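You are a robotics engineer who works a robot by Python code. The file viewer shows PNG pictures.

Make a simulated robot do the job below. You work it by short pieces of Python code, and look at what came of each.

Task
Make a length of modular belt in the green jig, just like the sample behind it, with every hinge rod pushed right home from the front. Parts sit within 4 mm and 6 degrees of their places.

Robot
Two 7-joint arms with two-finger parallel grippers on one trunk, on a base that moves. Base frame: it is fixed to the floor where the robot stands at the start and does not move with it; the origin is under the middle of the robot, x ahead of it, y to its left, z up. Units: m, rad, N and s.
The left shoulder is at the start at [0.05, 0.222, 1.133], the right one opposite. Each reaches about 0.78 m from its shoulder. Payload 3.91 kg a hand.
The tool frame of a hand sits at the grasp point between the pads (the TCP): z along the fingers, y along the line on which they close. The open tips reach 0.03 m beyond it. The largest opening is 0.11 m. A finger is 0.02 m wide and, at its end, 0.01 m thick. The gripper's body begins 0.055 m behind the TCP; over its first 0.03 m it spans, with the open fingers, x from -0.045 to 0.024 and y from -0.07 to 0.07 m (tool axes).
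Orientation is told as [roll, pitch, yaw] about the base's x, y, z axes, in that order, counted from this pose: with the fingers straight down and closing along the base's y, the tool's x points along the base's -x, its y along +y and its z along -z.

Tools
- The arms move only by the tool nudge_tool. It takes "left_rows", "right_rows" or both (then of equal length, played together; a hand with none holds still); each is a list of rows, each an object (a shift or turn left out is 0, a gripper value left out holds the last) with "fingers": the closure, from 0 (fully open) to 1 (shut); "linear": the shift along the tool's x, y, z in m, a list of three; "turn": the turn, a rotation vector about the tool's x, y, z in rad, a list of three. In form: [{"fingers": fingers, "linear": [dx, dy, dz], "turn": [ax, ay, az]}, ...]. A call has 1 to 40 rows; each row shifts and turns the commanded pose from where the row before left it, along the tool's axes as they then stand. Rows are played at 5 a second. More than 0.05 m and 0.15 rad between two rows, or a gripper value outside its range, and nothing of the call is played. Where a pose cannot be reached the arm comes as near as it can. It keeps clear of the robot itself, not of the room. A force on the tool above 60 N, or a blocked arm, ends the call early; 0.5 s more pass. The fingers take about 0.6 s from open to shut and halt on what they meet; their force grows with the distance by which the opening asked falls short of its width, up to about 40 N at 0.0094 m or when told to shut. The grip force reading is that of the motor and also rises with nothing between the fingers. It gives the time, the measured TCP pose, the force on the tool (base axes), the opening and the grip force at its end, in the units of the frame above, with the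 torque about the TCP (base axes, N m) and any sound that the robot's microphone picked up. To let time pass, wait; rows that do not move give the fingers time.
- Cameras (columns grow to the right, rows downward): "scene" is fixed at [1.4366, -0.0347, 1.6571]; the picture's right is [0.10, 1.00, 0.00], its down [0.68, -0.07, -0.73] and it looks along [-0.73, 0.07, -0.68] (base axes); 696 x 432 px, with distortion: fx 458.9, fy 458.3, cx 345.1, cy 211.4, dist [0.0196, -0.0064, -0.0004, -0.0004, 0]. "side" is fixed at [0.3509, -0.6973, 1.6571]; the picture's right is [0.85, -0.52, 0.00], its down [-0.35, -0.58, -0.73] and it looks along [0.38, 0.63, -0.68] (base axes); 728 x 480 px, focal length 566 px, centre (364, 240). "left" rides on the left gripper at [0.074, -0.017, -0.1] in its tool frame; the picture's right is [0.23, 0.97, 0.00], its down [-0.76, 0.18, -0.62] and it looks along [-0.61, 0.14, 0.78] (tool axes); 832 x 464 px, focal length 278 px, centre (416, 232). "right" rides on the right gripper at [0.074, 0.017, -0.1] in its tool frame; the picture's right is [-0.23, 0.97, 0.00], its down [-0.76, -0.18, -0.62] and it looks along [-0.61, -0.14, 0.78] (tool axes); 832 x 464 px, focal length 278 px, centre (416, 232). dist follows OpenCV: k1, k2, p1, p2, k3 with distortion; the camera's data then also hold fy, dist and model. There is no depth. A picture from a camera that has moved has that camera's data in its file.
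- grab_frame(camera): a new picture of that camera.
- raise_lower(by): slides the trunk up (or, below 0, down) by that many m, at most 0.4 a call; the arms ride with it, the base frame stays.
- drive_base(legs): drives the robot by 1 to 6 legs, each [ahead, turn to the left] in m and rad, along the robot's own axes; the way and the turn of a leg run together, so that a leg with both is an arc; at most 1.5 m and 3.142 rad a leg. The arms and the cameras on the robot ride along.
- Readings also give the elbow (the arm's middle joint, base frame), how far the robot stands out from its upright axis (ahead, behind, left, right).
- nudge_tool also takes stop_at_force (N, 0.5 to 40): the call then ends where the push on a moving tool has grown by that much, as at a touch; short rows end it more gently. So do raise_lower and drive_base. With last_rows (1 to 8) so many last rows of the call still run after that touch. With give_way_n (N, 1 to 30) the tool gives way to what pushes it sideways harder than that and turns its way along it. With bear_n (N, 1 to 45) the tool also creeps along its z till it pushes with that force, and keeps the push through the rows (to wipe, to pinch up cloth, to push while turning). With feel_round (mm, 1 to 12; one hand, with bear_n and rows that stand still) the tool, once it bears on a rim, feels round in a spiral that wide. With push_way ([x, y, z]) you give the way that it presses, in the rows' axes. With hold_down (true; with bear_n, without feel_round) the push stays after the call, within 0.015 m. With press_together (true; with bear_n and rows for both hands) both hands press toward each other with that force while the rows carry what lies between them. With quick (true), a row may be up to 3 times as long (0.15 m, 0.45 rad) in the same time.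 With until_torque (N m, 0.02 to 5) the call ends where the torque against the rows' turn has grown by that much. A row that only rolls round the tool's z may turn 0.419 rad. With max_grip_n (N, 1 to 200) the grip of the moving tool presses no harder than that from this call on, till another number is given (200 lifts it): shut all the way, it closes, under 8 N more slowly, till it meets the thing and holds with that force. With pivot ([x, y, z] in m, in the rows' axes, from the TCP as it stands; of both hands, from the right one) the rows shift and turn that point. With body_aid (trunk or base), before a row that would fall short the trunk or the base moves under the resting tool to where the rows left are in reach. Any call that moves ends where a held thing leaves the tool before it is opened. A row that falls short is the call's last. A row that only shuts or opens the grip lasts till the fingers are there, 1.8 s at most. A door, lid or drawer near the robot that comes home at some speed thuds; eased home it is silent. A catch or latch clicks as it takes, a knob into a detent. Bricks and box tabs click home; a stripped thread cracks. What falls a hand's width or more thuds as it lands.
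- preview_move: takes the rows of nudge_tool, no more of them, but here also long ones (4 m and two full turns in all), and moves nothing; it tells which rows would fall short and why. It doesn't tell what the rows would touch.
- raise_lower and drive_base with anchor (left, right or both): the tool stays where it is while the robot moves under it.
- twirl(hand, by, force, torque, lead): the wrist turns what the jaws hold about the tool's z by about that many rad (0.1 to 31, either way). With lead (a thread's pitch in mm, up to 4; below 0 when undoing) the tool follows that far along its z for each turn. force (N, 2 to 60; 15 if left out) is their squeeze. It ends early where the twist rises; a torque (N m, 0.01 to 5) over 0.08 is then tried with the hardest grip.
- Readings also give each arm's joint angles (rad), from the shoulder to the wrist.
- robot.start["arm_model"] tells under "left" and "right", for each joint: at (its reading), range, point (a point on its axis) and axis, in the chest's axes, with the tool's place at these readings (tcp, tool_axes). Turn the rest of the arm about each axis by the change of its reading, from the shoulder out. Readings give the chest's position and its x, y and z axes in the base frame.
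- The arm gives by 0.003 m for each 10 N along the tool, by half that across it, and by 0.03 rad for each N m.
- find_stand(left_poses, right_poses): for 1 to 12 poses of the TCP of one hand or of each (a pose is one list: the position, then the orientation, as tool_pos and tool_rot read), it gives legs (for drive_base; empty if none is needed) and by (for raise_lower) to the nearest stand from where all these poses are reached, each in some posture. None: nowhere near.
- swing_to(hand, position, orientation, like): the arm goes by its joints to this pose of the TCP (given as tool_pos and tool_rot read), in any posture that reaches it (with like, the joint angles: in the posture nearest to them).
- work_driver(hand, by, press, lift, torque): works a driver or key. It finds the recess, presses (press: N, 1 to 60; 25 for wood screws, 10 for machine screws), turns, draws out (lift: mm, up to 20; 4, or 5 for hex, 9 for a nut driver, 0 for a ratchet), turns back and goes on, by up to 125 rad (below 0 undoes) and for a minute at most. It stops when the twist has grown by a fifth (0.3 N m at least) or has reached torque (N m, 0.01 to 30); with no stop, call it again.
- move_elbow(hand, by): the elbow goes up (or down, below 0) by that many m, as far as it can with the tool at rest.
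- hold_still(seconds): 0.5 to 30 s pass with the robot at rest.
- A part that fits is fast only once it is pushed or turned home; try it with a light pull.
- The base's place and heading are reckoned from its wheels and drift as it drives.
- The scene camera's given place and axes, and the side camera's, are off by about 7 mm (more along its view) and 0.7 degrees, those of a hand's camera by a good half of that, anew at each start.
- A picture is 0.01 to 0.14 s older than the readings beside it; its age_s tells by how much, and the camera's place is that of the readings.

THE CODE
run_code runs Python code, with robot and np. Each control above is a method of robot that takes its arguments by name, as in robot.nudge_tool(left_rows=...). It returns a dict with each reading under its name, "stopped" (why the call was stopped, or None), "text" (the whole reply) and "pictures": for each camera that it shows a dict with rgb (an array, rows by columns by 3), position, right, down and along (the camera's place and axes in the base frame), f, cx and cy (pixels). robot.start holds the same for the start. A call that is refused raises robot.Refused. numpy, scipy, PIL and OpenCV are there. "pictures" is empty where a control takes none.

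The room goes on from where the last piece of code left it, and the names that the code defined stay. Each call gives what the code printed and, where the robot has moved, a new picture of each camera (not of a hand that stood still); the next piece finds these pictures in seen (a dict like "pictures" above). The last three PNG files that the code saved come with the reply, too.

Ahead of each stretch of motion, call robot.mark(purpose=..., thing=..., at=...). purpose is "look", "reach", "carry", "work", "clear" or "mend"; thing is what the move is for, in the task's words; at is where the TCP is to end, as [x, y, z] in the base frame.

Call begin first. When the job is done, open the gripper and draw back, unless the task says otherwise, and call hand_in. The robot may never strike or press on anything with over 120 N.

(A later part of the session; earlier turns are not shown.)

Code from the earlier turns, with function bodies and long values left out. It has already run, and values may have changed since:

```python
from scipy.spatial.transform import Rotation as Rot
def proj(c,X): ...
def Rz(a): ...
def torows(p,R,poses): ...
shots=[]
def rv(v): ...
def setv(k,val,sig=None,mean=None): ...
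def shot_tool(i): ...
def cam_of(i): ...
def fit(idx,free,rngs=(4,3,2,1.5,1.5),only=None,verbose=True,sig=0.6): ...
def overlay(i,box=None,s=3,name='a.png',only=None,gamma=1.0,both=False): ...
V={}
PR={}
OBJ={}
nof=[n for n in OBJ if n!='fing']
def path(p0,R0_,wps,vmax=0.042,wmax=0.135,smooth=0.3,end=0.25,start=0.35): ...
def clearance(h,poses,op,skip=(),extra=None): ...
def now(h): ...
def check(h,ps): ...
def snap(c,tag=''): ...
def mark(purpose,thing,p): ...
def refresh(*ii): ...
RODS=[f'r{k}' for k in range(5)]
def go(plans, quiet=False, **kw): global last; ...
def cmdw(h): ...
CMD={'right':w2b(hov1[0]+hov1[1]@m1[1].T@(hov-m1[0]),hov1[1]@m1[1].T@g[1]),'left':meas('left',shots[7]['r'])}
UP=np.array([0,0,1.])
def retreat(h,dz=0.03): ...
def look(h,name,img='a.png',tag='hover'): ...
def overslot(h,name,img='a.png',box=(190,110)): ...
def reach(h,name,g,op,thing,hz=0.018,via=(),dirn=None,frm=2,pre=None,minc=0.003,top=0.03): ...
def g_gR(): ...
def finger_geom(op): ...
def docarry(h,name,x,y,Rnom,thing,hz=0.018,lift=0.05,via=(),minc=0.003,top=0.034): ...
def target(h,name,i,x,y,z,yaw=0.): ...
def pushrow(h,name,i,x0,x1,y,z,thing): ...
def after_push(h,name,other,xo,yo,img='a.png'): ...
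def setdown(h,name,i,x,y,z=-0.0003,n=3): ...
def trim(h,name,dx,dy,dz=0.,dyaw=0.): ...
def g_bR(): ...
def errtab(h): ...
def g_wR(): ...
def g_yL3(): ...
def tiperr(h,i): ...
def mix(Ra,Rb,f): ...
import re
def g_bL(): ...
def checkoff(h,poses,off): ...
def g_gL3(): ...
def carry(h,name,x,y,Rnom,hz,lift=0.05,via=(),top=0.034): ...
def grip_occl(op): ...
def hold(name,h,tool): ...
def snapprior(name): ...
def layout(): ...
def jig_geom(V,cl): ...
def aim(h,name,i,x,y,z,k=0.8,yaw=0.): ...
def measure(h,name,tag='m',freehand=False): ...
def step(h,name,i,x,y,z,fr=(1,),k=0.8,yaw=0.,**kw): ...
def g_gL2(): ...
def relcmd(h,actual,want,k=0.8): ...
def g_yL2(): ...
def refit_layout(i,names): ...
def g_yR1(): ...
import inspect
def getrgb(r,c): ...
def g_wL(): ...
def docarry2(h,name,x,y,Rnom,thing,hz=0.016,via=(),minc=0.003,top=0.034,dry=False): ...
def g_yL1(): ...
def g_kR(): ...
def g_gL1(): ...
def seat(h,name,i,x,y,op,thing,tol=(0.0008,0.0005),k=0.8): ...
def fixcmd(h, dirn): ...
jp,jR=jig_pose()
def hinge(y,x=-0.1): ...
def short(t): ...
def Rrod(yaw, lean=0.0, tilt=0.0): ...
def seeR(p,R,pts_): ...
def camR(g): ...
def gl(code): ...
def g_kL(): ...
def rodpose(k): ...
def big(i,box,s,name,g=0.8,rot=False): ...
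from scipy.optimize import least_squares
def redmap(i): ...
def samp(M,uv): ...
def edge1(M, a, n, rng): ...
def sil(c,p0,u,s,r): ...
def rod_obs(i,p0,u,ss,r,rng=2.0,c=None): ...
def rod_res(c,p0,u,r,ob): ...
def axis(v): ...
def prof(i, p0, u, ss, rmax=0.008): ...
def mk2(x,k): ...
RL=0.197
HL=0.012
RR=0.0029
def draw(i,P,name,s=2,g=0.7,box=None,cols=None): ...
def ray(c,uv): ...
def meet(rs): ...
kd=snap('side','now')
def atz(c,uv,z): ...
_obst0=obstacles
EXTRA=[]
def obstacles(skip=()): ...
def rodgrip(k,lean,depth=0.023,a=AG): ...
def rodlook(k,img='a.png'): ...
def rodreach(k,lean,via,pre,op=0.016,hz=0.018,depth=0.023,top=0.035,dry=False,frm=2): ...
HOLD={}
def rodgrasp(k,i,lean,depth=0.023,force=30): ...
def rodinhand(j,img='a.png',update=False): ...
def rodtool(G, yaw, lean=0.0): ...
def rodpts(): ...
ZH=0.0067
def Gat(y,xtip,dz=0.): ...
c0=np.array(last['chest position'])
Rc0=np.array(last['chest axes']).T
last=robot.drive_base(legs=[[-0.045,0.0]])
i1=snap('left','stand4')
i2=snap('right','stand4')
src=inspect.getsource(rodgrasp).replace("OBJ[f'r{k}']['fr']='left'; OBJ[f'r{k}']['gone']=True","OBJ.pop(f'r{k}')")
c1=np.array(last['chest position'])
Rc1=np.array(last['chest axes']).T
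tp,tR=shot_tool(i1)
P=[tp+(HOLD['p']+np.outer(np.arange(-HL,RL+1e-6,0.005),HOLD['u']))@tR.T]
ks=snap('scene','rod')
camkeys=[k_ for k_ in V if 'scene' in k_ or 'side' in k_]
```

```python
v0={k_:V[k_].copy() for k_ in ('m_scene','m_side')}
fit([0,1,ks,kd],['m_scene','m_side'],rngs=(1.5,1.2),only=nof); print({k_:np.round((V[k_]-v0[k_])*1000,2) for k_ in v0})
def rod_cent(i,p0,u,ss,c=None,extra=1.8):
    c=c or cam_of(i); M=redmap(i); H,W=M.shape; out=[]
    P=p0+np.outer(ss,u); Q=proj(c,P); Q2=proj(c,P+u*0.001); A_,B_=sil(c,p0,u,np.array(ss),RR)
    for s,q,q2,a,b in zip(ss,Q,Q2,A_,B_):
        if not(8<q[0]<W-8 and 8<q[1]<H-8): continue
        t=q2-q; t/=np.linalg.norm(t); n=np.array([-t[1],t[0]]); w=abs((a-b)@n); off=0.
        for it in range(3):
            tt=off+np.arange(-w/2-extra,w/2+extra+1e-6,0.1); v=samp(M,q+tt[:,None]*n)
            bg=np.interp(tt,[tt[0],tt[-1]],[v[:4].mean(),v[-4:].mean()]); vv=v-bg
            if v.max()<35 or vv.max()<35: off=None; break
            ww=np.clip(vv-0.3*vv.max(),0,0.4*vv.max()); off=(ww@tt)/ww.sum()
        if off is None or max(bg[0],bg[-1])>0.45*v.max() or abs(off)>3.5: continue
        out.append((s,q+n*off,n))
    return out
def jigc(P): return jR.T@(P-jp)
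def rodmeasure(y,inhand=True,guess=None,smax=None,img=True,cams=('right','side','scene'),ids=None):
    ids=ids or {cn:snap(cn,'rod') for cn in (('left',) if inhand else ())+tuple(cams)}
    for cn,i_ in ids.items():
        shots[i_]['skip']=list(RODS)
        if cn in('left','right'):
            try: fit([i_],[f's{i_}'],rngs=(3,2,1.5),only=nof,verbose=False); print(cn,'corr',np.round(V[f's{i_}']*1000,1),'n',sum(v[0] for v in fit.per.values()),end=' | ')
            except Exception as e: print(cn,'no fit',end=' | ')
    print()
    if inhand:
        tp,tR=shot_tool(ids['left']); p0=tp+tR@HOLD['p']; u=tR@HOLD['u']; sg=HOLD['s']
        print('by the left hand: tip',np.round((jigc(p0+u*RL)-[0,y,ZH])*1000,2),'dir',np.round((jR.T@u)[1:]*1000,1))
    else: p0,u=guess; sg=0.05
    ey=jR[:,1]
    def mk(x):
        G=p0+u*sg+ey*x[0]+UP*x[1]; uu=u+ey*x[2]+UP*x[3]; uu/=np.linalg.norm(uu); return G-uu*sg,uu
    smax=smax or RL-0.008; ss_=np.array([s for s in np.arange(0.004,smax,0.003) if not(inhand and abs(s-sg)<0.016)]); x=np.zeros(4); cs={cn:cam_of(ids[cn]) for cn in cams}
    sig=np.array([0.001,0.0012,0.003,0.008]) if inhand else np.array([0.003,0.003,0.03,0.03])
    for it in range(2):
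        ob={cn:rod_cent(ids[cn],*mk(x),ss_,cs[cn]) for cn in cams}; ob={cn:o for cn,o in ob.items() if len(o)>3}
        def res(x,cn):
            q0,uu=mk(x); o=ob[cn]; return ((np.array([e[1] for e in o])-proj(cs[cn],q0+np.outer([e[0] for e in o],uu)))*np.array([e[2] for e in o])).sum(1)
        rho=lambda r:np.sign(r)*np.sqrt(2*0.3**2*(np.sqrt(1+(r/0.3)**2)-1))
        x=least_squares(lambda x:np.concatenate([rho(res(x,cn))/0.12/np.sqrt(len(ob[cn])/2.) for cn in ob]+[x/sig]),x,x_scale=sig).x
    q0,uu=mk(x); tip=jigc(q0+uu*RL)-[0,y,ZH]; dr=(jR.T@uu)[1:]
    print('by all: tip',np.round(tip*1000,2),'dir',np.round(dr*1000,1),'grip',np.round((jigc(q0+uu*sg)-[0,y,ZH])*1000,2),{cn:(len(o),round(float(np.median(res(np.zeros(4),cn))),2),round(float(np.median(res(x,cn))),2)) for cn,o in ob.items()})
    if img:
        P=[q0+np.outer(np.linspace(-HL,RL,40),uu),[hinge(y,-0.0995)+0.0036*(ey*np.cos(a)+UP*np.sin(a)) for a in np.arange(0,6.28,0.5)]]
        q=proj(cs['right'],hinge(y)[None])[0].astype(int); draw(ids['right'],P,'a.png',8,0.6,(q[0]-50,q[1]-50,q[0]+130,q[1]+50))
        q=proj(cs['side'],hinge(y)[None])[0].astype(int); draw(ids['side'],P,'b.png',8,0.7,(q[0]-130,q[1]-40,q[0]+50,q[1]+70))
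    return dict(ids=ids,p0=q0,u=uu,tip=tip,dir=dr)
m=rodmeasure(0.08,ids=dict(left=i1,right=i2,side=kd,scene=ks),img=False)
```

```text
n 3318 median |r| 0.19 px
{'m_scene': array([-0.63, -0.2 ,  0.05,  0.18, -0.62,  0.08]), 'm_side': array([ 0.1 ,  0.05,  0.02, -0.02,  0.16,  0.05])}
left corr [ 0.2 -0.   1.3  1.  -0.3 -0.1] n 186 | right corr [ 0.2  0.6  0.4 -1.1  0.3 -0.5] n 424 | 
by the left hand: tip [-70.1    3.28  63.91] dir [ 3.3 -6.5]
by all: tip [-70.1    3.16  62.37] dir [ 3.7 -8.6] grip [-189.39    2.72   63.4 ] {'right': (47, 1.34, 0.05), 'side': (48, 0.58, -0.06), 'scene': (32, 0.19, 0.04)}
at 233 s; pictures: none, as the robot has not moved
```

```python
def rodcmd(m,y,xtip,dz=0.,dy=0.,k=1.):
    # command that takes the measured rod m to lie on the hinge line y with its tip at xtip
    pc,Rc_=cmdw('left'); dR=rv(k*np.cross(m['u'],jR[:,0])); G=m['p0']+m['u']*HOLD['s']; Gw=Gat(y+dy,xtip,dz)
    Gc=pc+Rc_@(HOLD['p']+HOLD['u']*HOLD['s']); Rn=dR@Rc_
    return Gw-k*(G-Gc)-Rn@(HOLD['p']+HOLD['u']*HOLD['s']),Rn
def holey(n):
    # y of the front hole of hinge n (0 = leftmost) and of the line through all its knuckles
    front=['kL','yL1','gL1','wL','yR1'][n]; v=V[OBJ[front]['key']]; return v[1]+0.020+v[2]*(-0.1-v[0])
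print([round(holey(n)*1000,2) for n in range(5)])
y=0.0802
pc,Rc_=cmdw('left')
ps=path(pc,Rc_,[rodcmd(m,y,-0.104,0.028),rodcmd(m,y,-0.109,0.008)],smooth=0.22,end=0.35,start=0.25)+[list(rodcmd(m,y,xt,dz))+[None] for xt,dz in ((-0.109,0.002),(-0.108,0.0),(-0.106,0.0))]
c_=clearance('left',ps,0.004,extra=rodpts()); t=check('left',ps); print(len(ps),c_,t)
assert t.startswith('every') and min(x_[1] for x_ in c_)>0.003
mark('carry','hinge rod',ps[-1][0]); go({'left':ps})
m=rodmeasure(y)
```

```text
[np.float64(80.4), np.float64(40.39), np.float64(-0.34), np.float64(-40.35), np.float64(-80.71)]
7 [('fingers', 0.0807, 'bench', 6), ('body', 0.0454, 'kL', 6), ('held', 0.0071, 'kL', 6)] every row is in reach
left t 234.4 rows 7 at [0.3715 0.0697 0.9169] err mm [ 3.9 -0.2  6.2] mrad [ -3. -17.   8.] F [9.5, 2.0, 18.8] open 0.004 grip 39.3 q [ 1.32  0.47 -1.86  2.4   1.25 -1.4  -1.15] cz 1.2155
left corr [0. 0. 0. 0. 0. 0.] n 0 | right corr [ 0.2  0.3  0.4 -1.1  0.2 -0.4] n 423 | 
by the left hand: tip [-102.37   -0.5    11.6 ] dir [ 3.8 25. ]
by all: tip [-102.33   -2.84    6.46] dir [ 0.1 -8.2] grip [-221.63   -2.85    7.44] {'right': (10, 2.37, -0.05), 'side': (17, 2.18, 0.38), 'scene': (32, 0.96, 0.01)}
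at 234 s; pictures: scene, left, side, a.png, b.png
```

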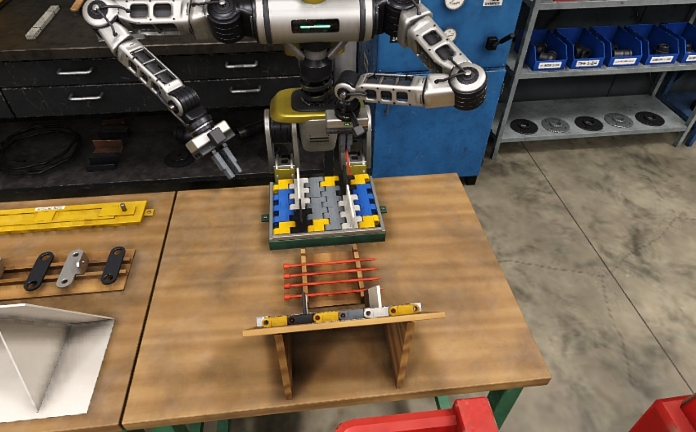

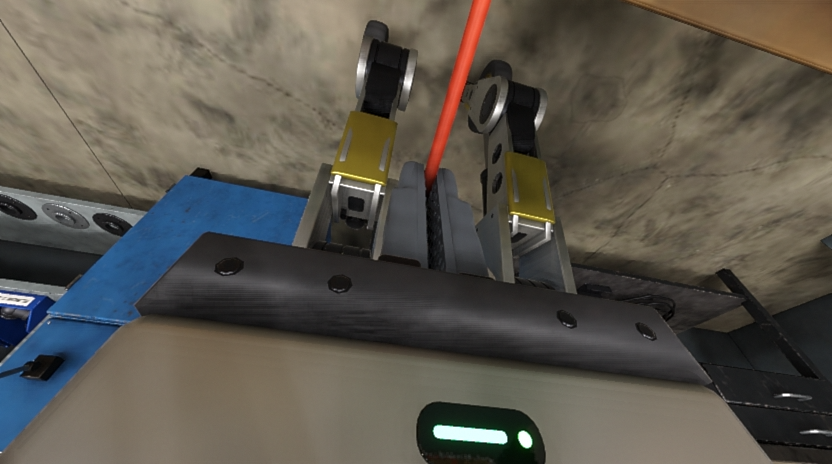

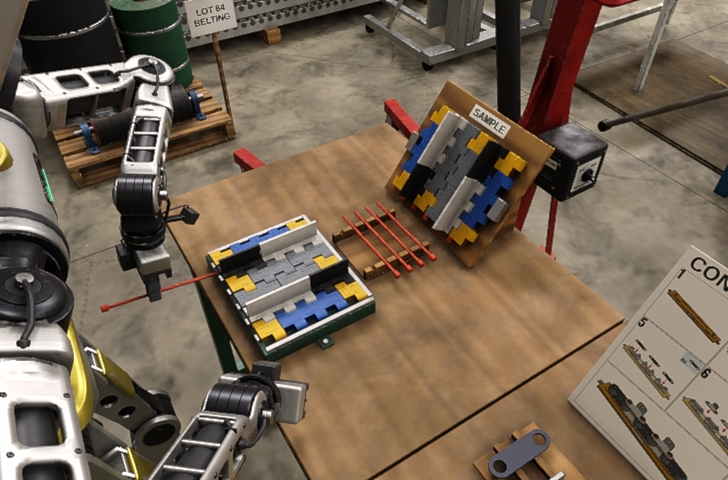

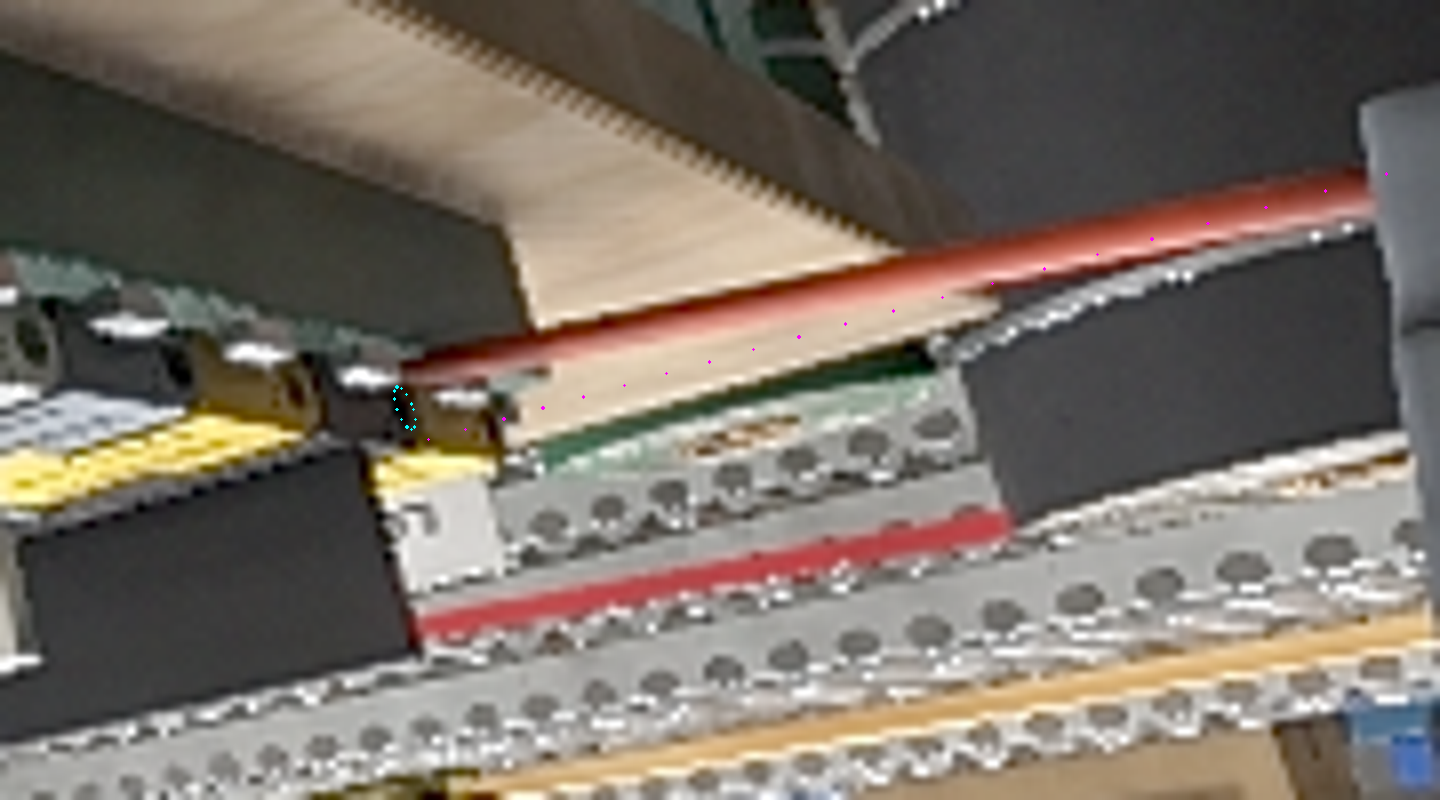

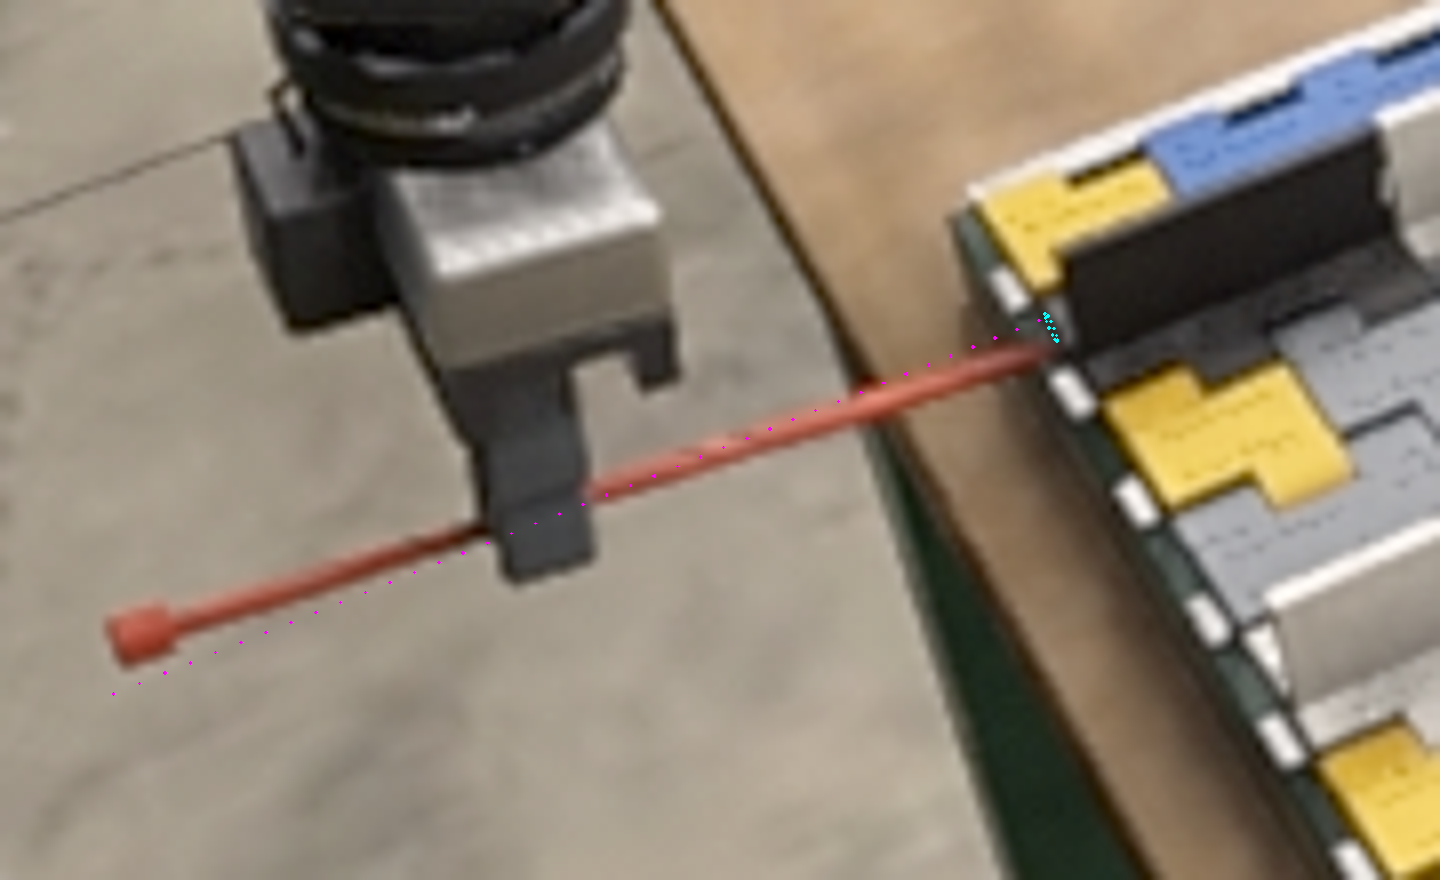

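```python
print(last['text'][:330])
ids=m['ids']
# coarse guess from the side picture: pitch the model about the grip
G=m['p0']+m['u']*HOLD['s']; u=rv(jR[:,1]*0.10)@jR[:,0]
m2=rodmeasure(y,inhand=False,guess=(G-u*HOLD['s'],u),ids=ids)
m2=rodmeasure(y,inhand=False,guess=(m2['p0'],m2['u']),ids=ids)
print('head end',m2['p0']-m2['u']*HL,'tip',jigc(m2['p0']+m2['u']*RL))
big(ids['scene'],(250,60,400,200),7,'c.png')
```

```text
time_s: 234.4
left_tool_pos: [0.371, 0.0687, 0.9169]
left_tool_rot: [0.003, -0.147, -3.12]
left_wrist_force: [9.5, 2.0, 18.8]
left_ft_torque: [0.07, -0.31, -0.01]
left_opening: 0.004
left_grasp_force: 39.3
left_joint angles: [1.321, 0.471, -1.864, 2.402, 1.255, -1.405, -1.15]
left_elbow: [0.4987, 0.3386, 1.1422]
right_tool_pos: 
left corr [0. 0. 0. 0. 0. 0.] n 0 | right corr [ 0.2  0.5  0.7 -1.2  0.2 -0.4] n 422 | 
by all: tip [-103.36   -1.6    -4.7 ] dir [   3.5 -125.9] grip [-249.19   -2.11   13.81] {'right': (44, -1.72, 0.07), 'side': (50, -1.15, -0.07), 'scene': (32, -0.4, 0.04)}
left corr [0. 0. 0. 0. 0. 0.] n 0 | right corr [ 0.2  0.4  0.7 -1.2  0.2 -0.4] n 422 | 
by all: tip [-103.37   -1.58   -4.73] dir [   3.6 -126.1] grip [-249.19   -2.11   13.81] {'right': (44, 0.09, 0.07), 'side': (50, -0.07, -0.07), 'scene': (32, 0.04, 0.04)}
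head end [0.2787 0.0673 0.9072] tip [-0.1034  0.0786  0.002 ]
at 234 s; pictures: a.png, b.png, c.png
```

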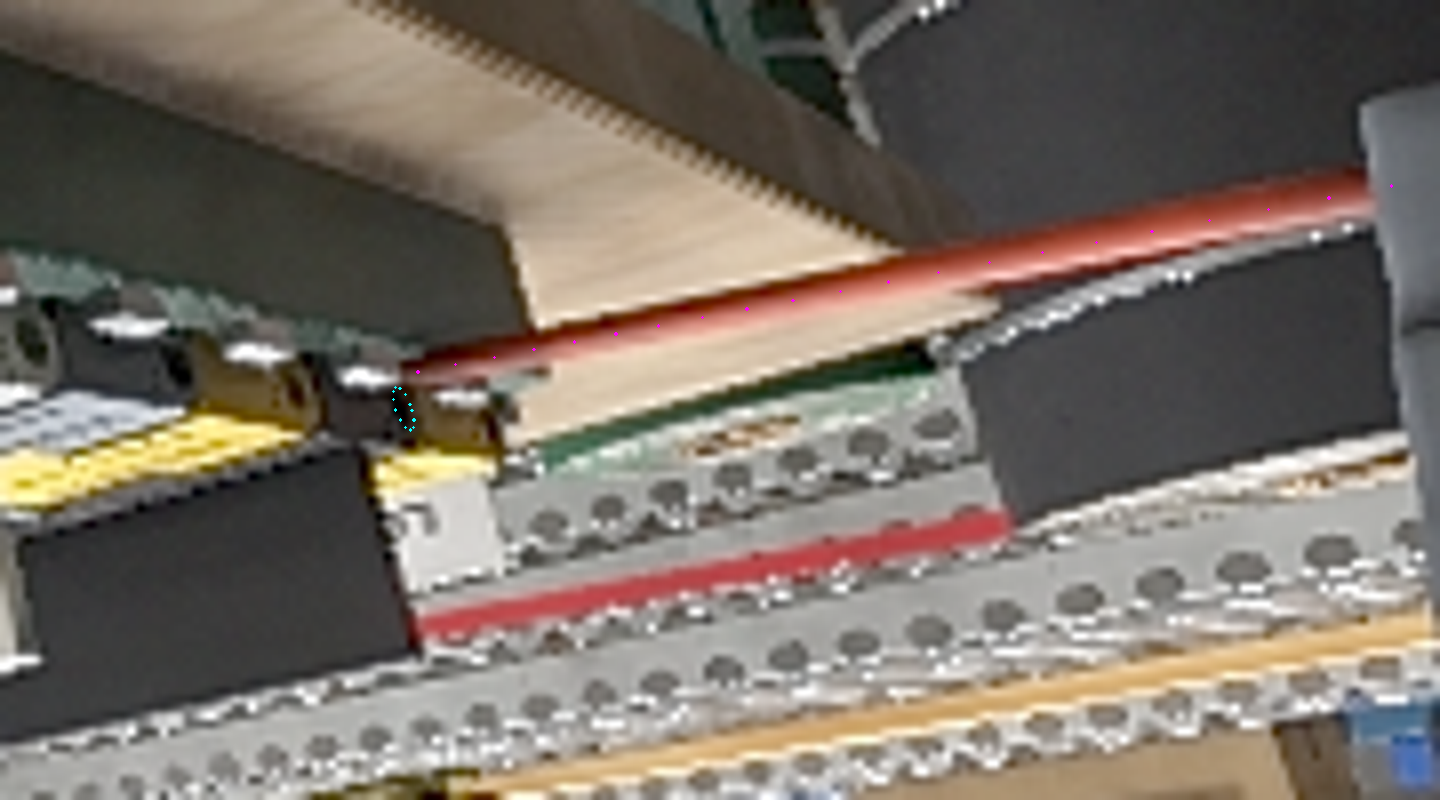

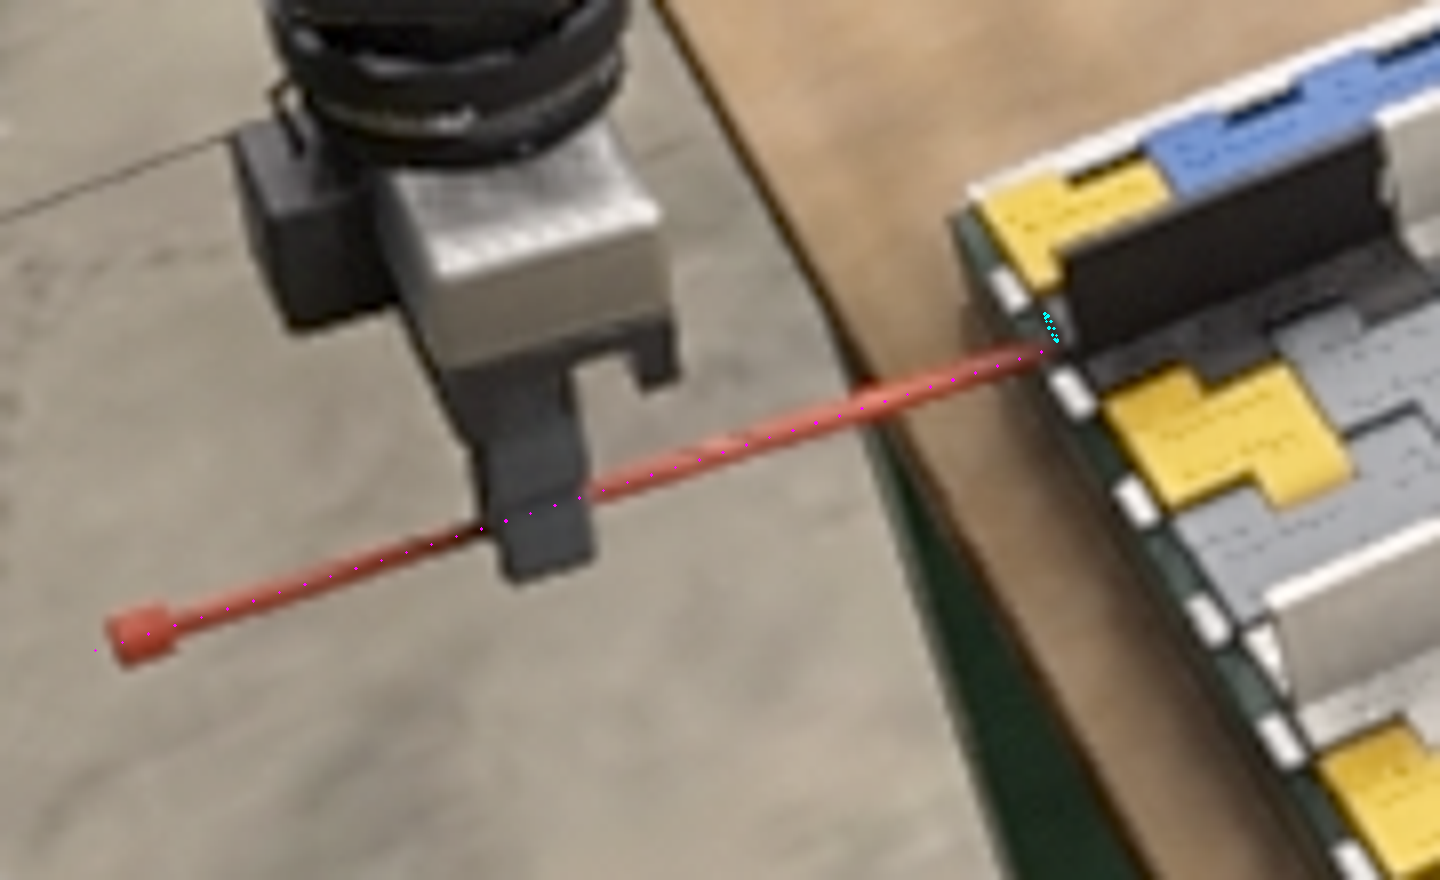

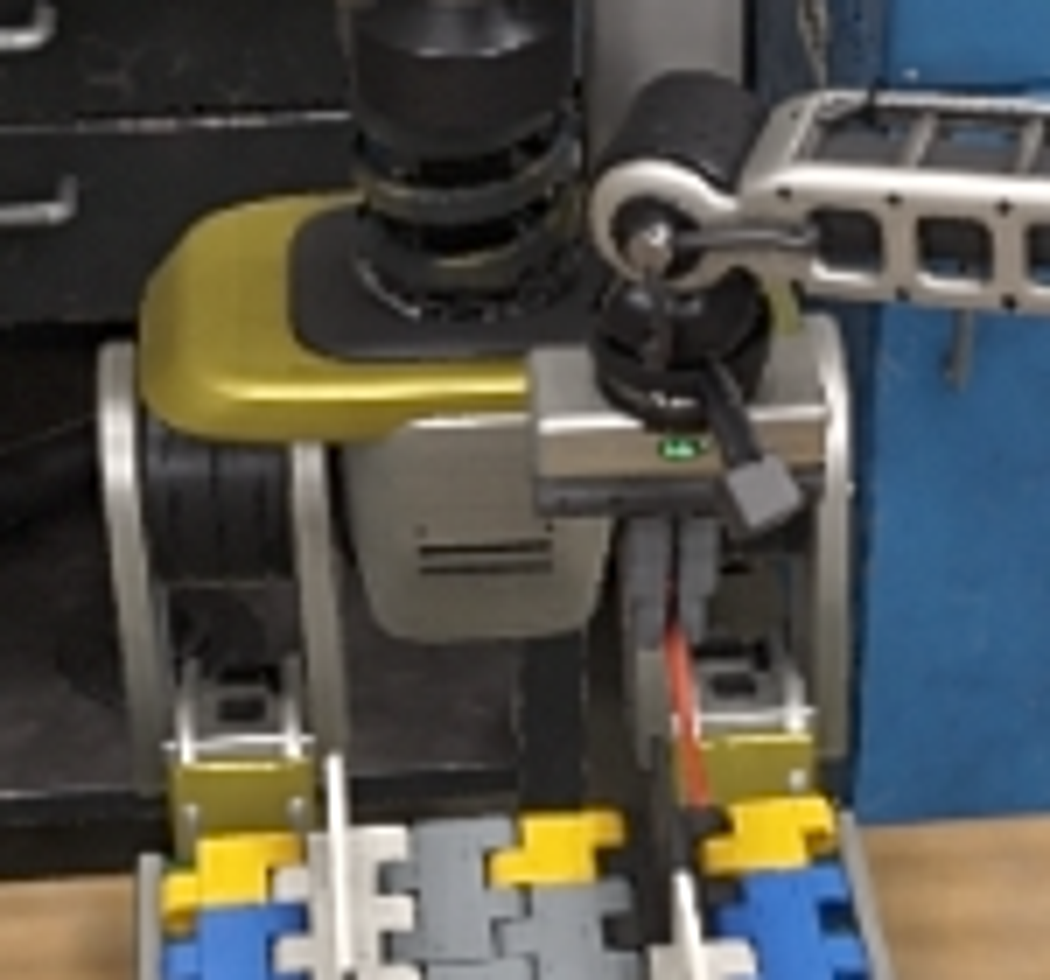

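```python
def Rfrom(z,x): z=np.array(z,float); z/=np.linalg.norm(z); x=np.array(x,float); x-=z*(x@z); x/=np.linalg.norm(x); return np.c_[x,np.cross(z,x),z]
pr_,Rr_=cmdw('right'); print(np.round(Rr_,2))
Rh=Rfrom([-0.5,1,0],[0,0,-1])
for z in (0.80,0.84,0.87,0.886,0.90,0.92,0.95,1.0):
    out=[]
    for yy in (-0.07,0.0):
        p=np.array([0.20,yy,z]); pre=np.array([0.42,yy,z])
        t=robot.preview_move(right_rows=torows(*now('right'),[(np.array([0.42,-0.2,z]),Rh),(pre,Rh),(p,Rh)]))['text']
        out.append(t[:170])
    print(z,out)
```

```text
[[-0.49 -0.77  0.41]
 [-0.59  0.64  0.49]
 [-0.64 -0.   -0.77]]
0.8 ["right hand would fall short: row 3 (row 3: the arm would meet the robot's body; short by 0.126 m and 0.0 rad; no clear posture reaches the last pose from here; it does wi", "right hand would fall short: row 3 (row 3: the arm would meet the robot's body; short by 0.125 m and 0.0 rad; no clear posture reaches the last pose from here; it does wi"]
0.84 ["right hand would fall short: row 3 (row 3: the arm would meet the robot's body; short by 0.116 m and 0.0 rad; no clear posture reaches the last pose from here; it does wi", "right hand would fall short: row 3 (row 3: the arm would meet the robot's body; short by 0.115 m and 0.0 rad; no clear posture reaches the last pose from here; it does wi"]
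0.87 ["right hand would fall short: row 3 (row 3: the arm would meet the robot's body; short by 0.116 m and 0.0 rad; no clear posture reaches the last pose from here; it does wi", "right hand would fall short: row 3 (row 3: the arm would meet the robot's body; short by 0.115 m and 0.0 rad; no clear posture reaches the last pose from here; it does wi"]
0.886 ["right hand would fall short: row 3 (row 3: the arm would meet the robot's body; short by 0.116 m and 0.0 rad; no clear posture reaches the last pose from here; it does wi", "right hand would fall short: row 3 (row 3: the arm would meet the robot's body; short by 0.115 m and 0.0 rad; no clear posture reaches the last pose from here; it does wi"]
0.9 ["right hand would fall short: row 3 (row 3: the arm would meet the robot's body; short by 0.116 m and 0.0 rad; no clear posture reaches the last pose from here; it does wi", "right hand would fall short: row 3 (row 3: the arm would meet the robot's body; short by 0.115 m and 0.0 rad; no clear posture reaches the last pose from here; it does wi"]
0.92 ["right hand would fall short: row 3 (row 3: the arm would meet the robot's body; short by 0.116 m and 0.0 rad; no clear posture reaches the last pose from here; it does wi", "right hand would fall short: row 3 (row 3: the arm would meet the robot's body; short by 0.115 m and 0.0 rad; no clear posture reaches the last pose from here; it does wi"]
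0.95 ["right hand would fall short: row 3 (row 3: the arm would meet the robot's body; short by 0.116 m and 0.0 rad; no clear posture reaches the last pose from here; it does wi", "right hand would fall short: row 3 (row 3: the arm would meet the robot's body; short by 0.115 m and 0.0 rad; no clear posture reaches the last pose from here; it does wi"]
1.0 ["right hand would fall short: row 3 (row 3: the arm would meet the robot's body; short by 0.116 m and 0.0 rad; the last pose is in reach with the trunk moved by -0.45 m; w", "right hand would fall short: row 3 (row 3: the arm would meet the robot's body; short by 0.115 m and 0.0 rad; no clear posture reaches the last pose from here; it does wi"]
at 234 s; pictures: scene, side
```

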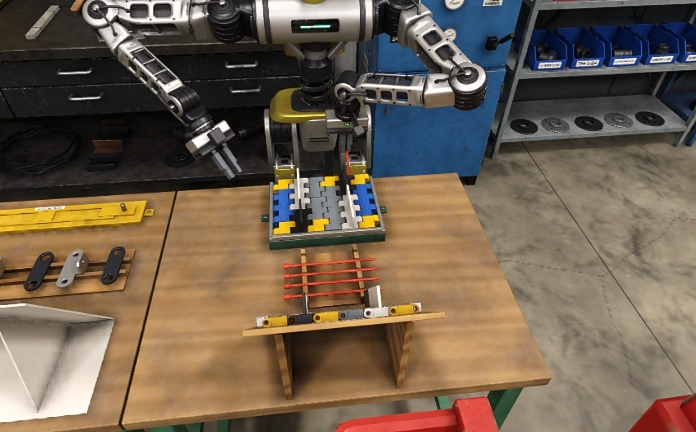

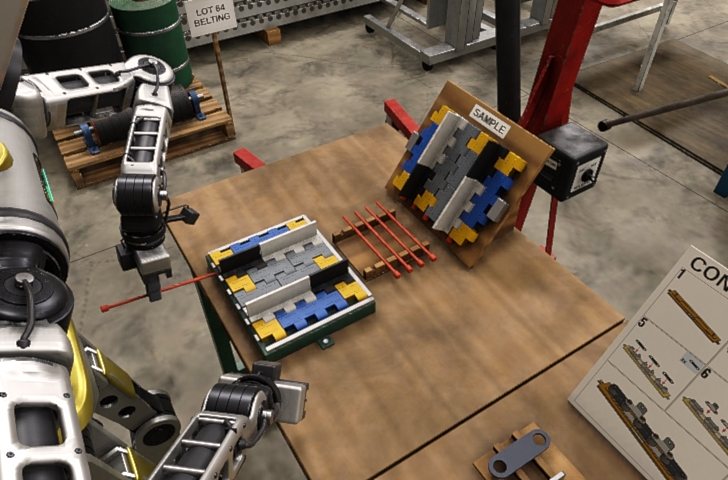

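```python
mark('mend','hinge rod',cmdw('left')[0])
last=robot.drive_base(legs=[[-0.03,0.0]],anchor='both'); print(last['text'])
```

```text
time_s: 235.7
left_tool_pos: [0.3688, 0.07, 0.9094]
left_tool_rot: [0.002, -0.169, -3.121]
left_wrist_force: [0.7, 0.6, -1.0]
left_ft_torque: [0.02, 0.02, 0.02]
left_opening: 0.004
left_grasp_force: 39.7
left_joint angles: [1.332, 0.503, -1.855, 2.314, 1.304, -1.375, -1.272]
left_elbow: [0.4696, 0.3464, 1.147]
right_tool_pos: [0.4728, -0.2447, 0.9305]
right_tool_rot: [0.003, -0.699, 0.866]
right_wrist_force: [0.1, -0.8, -0.2]
right_ft_torque: [0.02, 0.01, 0.0]
right_opening: 0.0161
right_grasp_force: 0.1
right_joint angles: [1.094, 1.602, -1.728, 2.36, 1.115, -0.429, -0.019]
right_elbow: [0.2132, -0.523, 1.2081]
the trunk leant on something, up to 15 N
trunk travel left (down, up): [-0.457, 0.025]
robot x, y, heading: [0.1573, 0.0002, -0.003]
stands out: [0.378, 0.293, 0.412, 0.583]
chest position: [0.1564, -0.0001, 1.2152]
chest axes: [[1.0, -0.0015, -0.0002], [0.0015, 1.0, 0.0], [0.0002, 0.0, 1.0]]
stops so far: 1
at 236 s; pictures: scene, left, side
```

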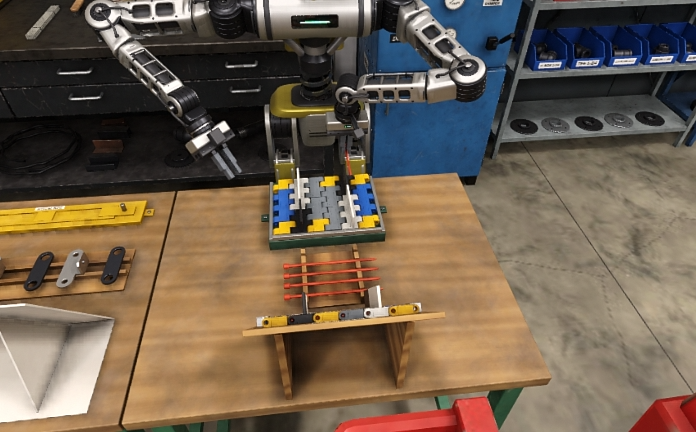

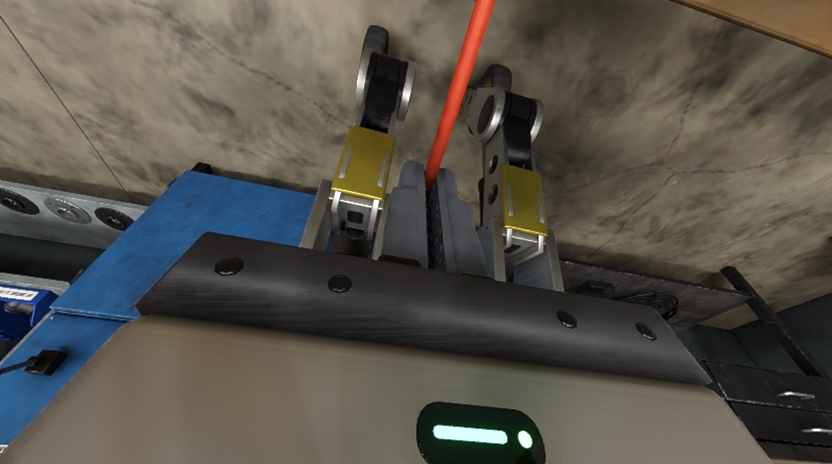

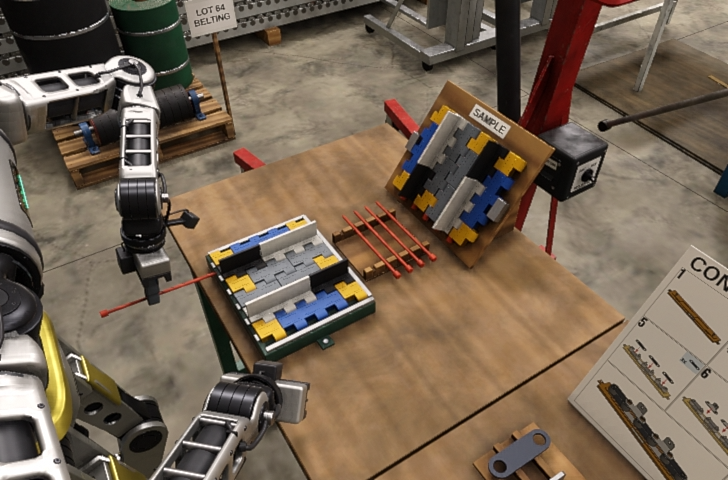

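```python
stand=5; setv('st5',V['st4'].copy(),[0.002,0.002,0.003])
ids={cn:snap(cn,'stand5') for cn in ('left','right','side','scene')}
for i_ in ids.values(): shots[i_]['skip']=list(RODS)
fit([ids['right']],['st5',f"s{ids['right']}"],rngs=(5,3,2,1.5),only=nof); print(V['st5'])
for h in ('left','right'): print(h,np.round((shots[ids[h]]['tool'][0]-CMD[h][0])*1000,1),np.round(Rot.from_matrix(shots[ids[h]]['tool'][1]@CMD[h][1].T).as_rotvec()*1000,1))
def rodend(i,p0,u,s0,sign,span=0.009):
    c=cam_of(i); M=redmap(i); s=s0+sign*np.arange(-span,span,0.0001); v=samp(M,proj(c,p0+np.outer(s,u)))
    g=v[:-20]-v[20:]; k=np.argmax(g); w=np.clip(g-0.5*g[k],0,None)*(np.abs(np.arange(len(g))-k)<25)
    return float((w@s[10:-10])/w.sum()),float(g[k])
tp,tR=shot_tool(ids['left']); G=tp+tR@(HOLD['p']+HOLD['u']*HOLD['s']); u=rv(jR[:,1]*0.05)@jR[:,0]
m2=rodmeasure(y,inhand=False,guess=(G-u*HOLD['s'],u),ids=ids,img=False)
e=rodend(ids['side'],m2['p0'],m2['u'],-HL,-1); print('head end at s',e,'tip by right cam',rodend(ids['right'],m2['p0'],m2['u'],RL,1))
m2=rodmeasure(y,inhand=False,guess=(m2['p0']+m2['u']*(e[0]+HL),m2['u']),ids=ids)
pl=tR.T@(m2['p0']-tp); ul=tR.T@m2['u']; print('in hand',np.round((pl-ul*pl[0]/ul[0])*1000,2),-pl[0]/ul[0],ul)
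# how the head end measured in the earlier, undisturbed picture
tp0,tR0=shot_tool(i1); print('reference',rodend(kd,tp0+tR0@HOLD['p']-UP*0.001,tR0@HOLD['u'],-HL,-1))
```

```text
n 428 median |r| 0.29 px
[-0.0002  0.0006 -0.0007]
left [ 0.7  1.4 -1.2] [-1.7  5.4  6.3]
right [ 3.   0.7 -0.6] [ 2.7  1.6 -5.5]
left corr [0. 0. 0. 0. 0. 0.] n 0 | right corr [-0.1  0.2 -0.  -0.1 -0.1  0. ] n 428 | 
by all: tip [-106.57   -0.25   -5.07] dir [  4.  -67.6] grip [-253.24   -0.83    4.86] {'right': (42, -0.62, 0.06), 'side': (49, -0.32, -0.05), 'scene': (33, 0.08, 0.03)}
head end at s (-0.008494361118914346, 53.38491062515499) tip by right cam (0.1998687530754822, 31.11013057333416)
left corr [0. 0. 0. 0. 0. 0.] n 0 | right corr [-0.1  0.2  0.  -0.1 -0.1  0. ] n 428 | 
by all: tip [-103.08   -0.19   -5.32] dir [  4.5 -67.7] grip [-249.74   -0.85    4.64] {'right': (43, 0.08, 0.08), 'side': (48, -0.05, -0.06), 'scene': (33, 0.04, 0.04)}
in hand [ 0.    0.5  21.34] 0.07452136892557464 [ 0.9948 -0.0022 -0.1014]
reference (-0.012124563957121639, 56.505757955252065)
at 236 s; pictures: a.png, b.png
```

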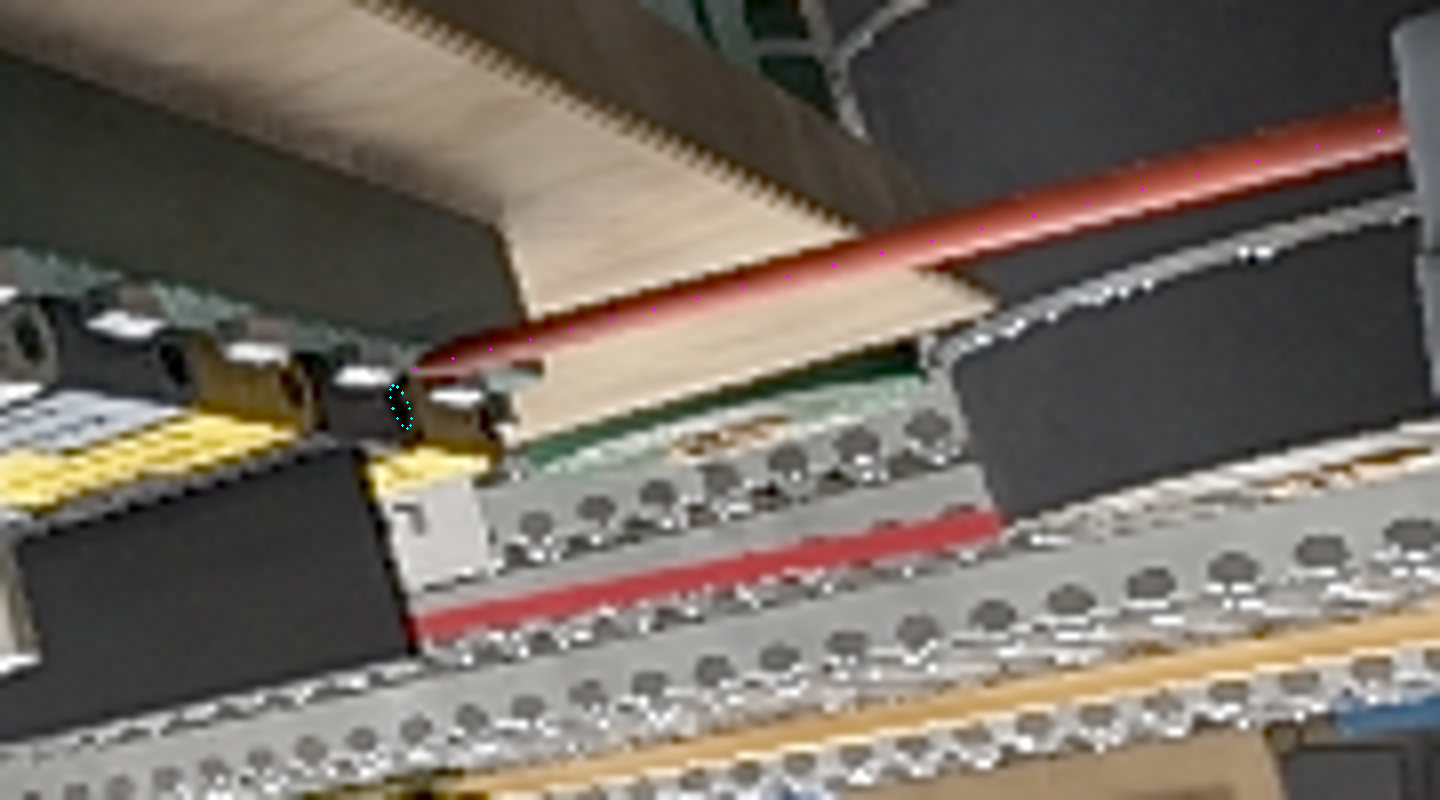

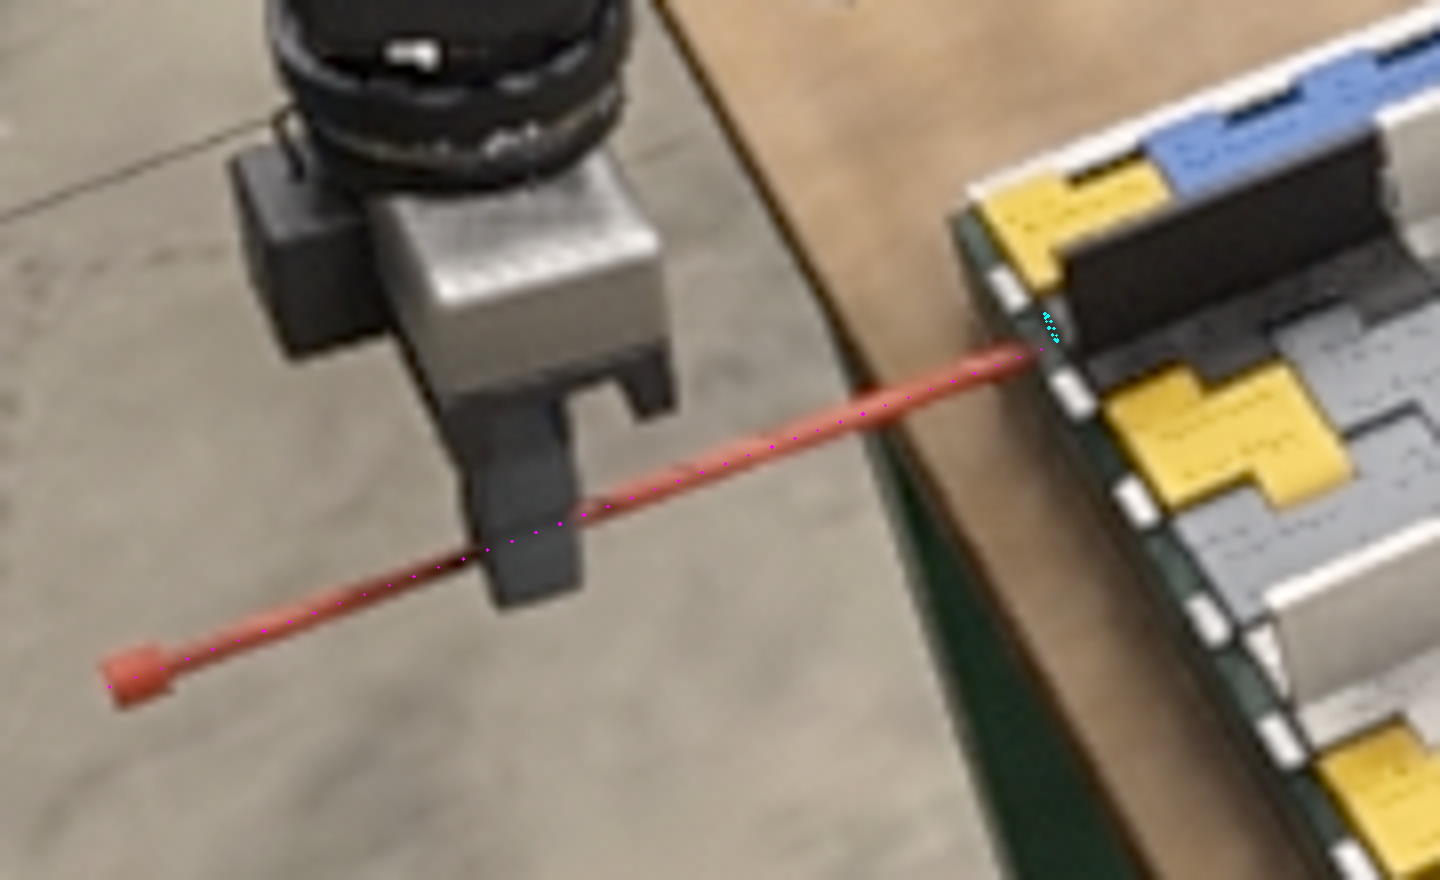

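```python
def obstacles(skip=()):
    I=np.eye(3); R_=Rz(0.018); o=np.array([0.7995,-0.002,0.])
    return _obst0(skip)+[('rack',o,R_,(-0.078,-0.068,0.849),(0.078,0.068,0.8535)),('rackbar',o,R_,(-0.075,-0.066,0.849),(0.075,-0.054,0.876)),('rackbar',o,R_,(-0.075,0.054,0.849),(0.075,0.066,0.876)),
      ('trunk',np.array([last['chest position'][0],0,0]),I,(-0.2,-0.16,0.7),(0.10,0.16,1.1))]+EXTRA
def sethold(m,il):
    tp,tR=shot_tool(il); pl=tR.T@(m['p0']-tp); ul=tR.T@m['u']; s_=-pl[0]/ul[0]; G=pl+ul*s_; G[1]=0; ul[1]=0; ul/=np.linalg.norm(ul)
    HOLD.update(p=G-ul*s_,u=ul,s=s_)
sethold(m2,ids['left']); print(HOLD)
t_=rodcmd(m2,y,-0.105); pc,Rc_=cmdw('left')
ps=[[pc+(t_[0]-pc)*f,mix(Rc_,t_[1],g_),None] for f,g_ in ((0.25,0.45),(0.75,0.85),(1,1))]
c_=clearance('left',ps[1:],0.004,extra=rodpts()); t=check('left',ps+[list(rodcmd(m2,y,0.0))+[None]]); print(c_,t, np.round((t_[0]-pc)*1000,1))
assert t.startswith('every')
mark('mend','hinge rod',t_[0]); go({'left':ps},stop_at_force=4)
m=rodmeasure(y)
```

```text
{'p': array([-0.0741,  0.    ,  0.0289]), 'u': array([ 0.9948,  0.    , -0.1014]), 'k': 0, 's': np.float64(0.07452136892557464)}
[('fingers', 0.0817, 'bench', 0), ('body', 0.051, 'kL', 0), ('held', 0.0059, 'kL', 0)] every row is in reach [-3.7  0.7 -2.8]
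left t 236.6 rows 3 at [0.3641 0.0722 0.907 ] err mm [ 0.9  1.8 -0.9] mrad [-4.  4. 11.] F [-0.3, -0.9, -0.2] open 0.004 grip 39.4 q [ 1.33  0.49 -1.88  2.36  1.2  -1.4  -1.2 ] cz 1.2152
left corr [0. 0. 0. 0. 0. 0.] n 0 | right corr [-0.3  0.3 -0.3  0.1 -0.2 -0.2] n 427 | 
by the left hand: tip [-105.44    1.65    0.5 ] dir [2.9 2.3]
by all: tip [-105.44    0.97    0.15] dir [ 3.1 -1.1] grip [-227.92    0.59    0.28] {'right': (43, 0.27, 0.0), 'side': (51, 0.25, -0.05), 'scene': (33, 0.3, 0.05)}
at 237 s; pictures: scene, left, side, a.png, b.png
```

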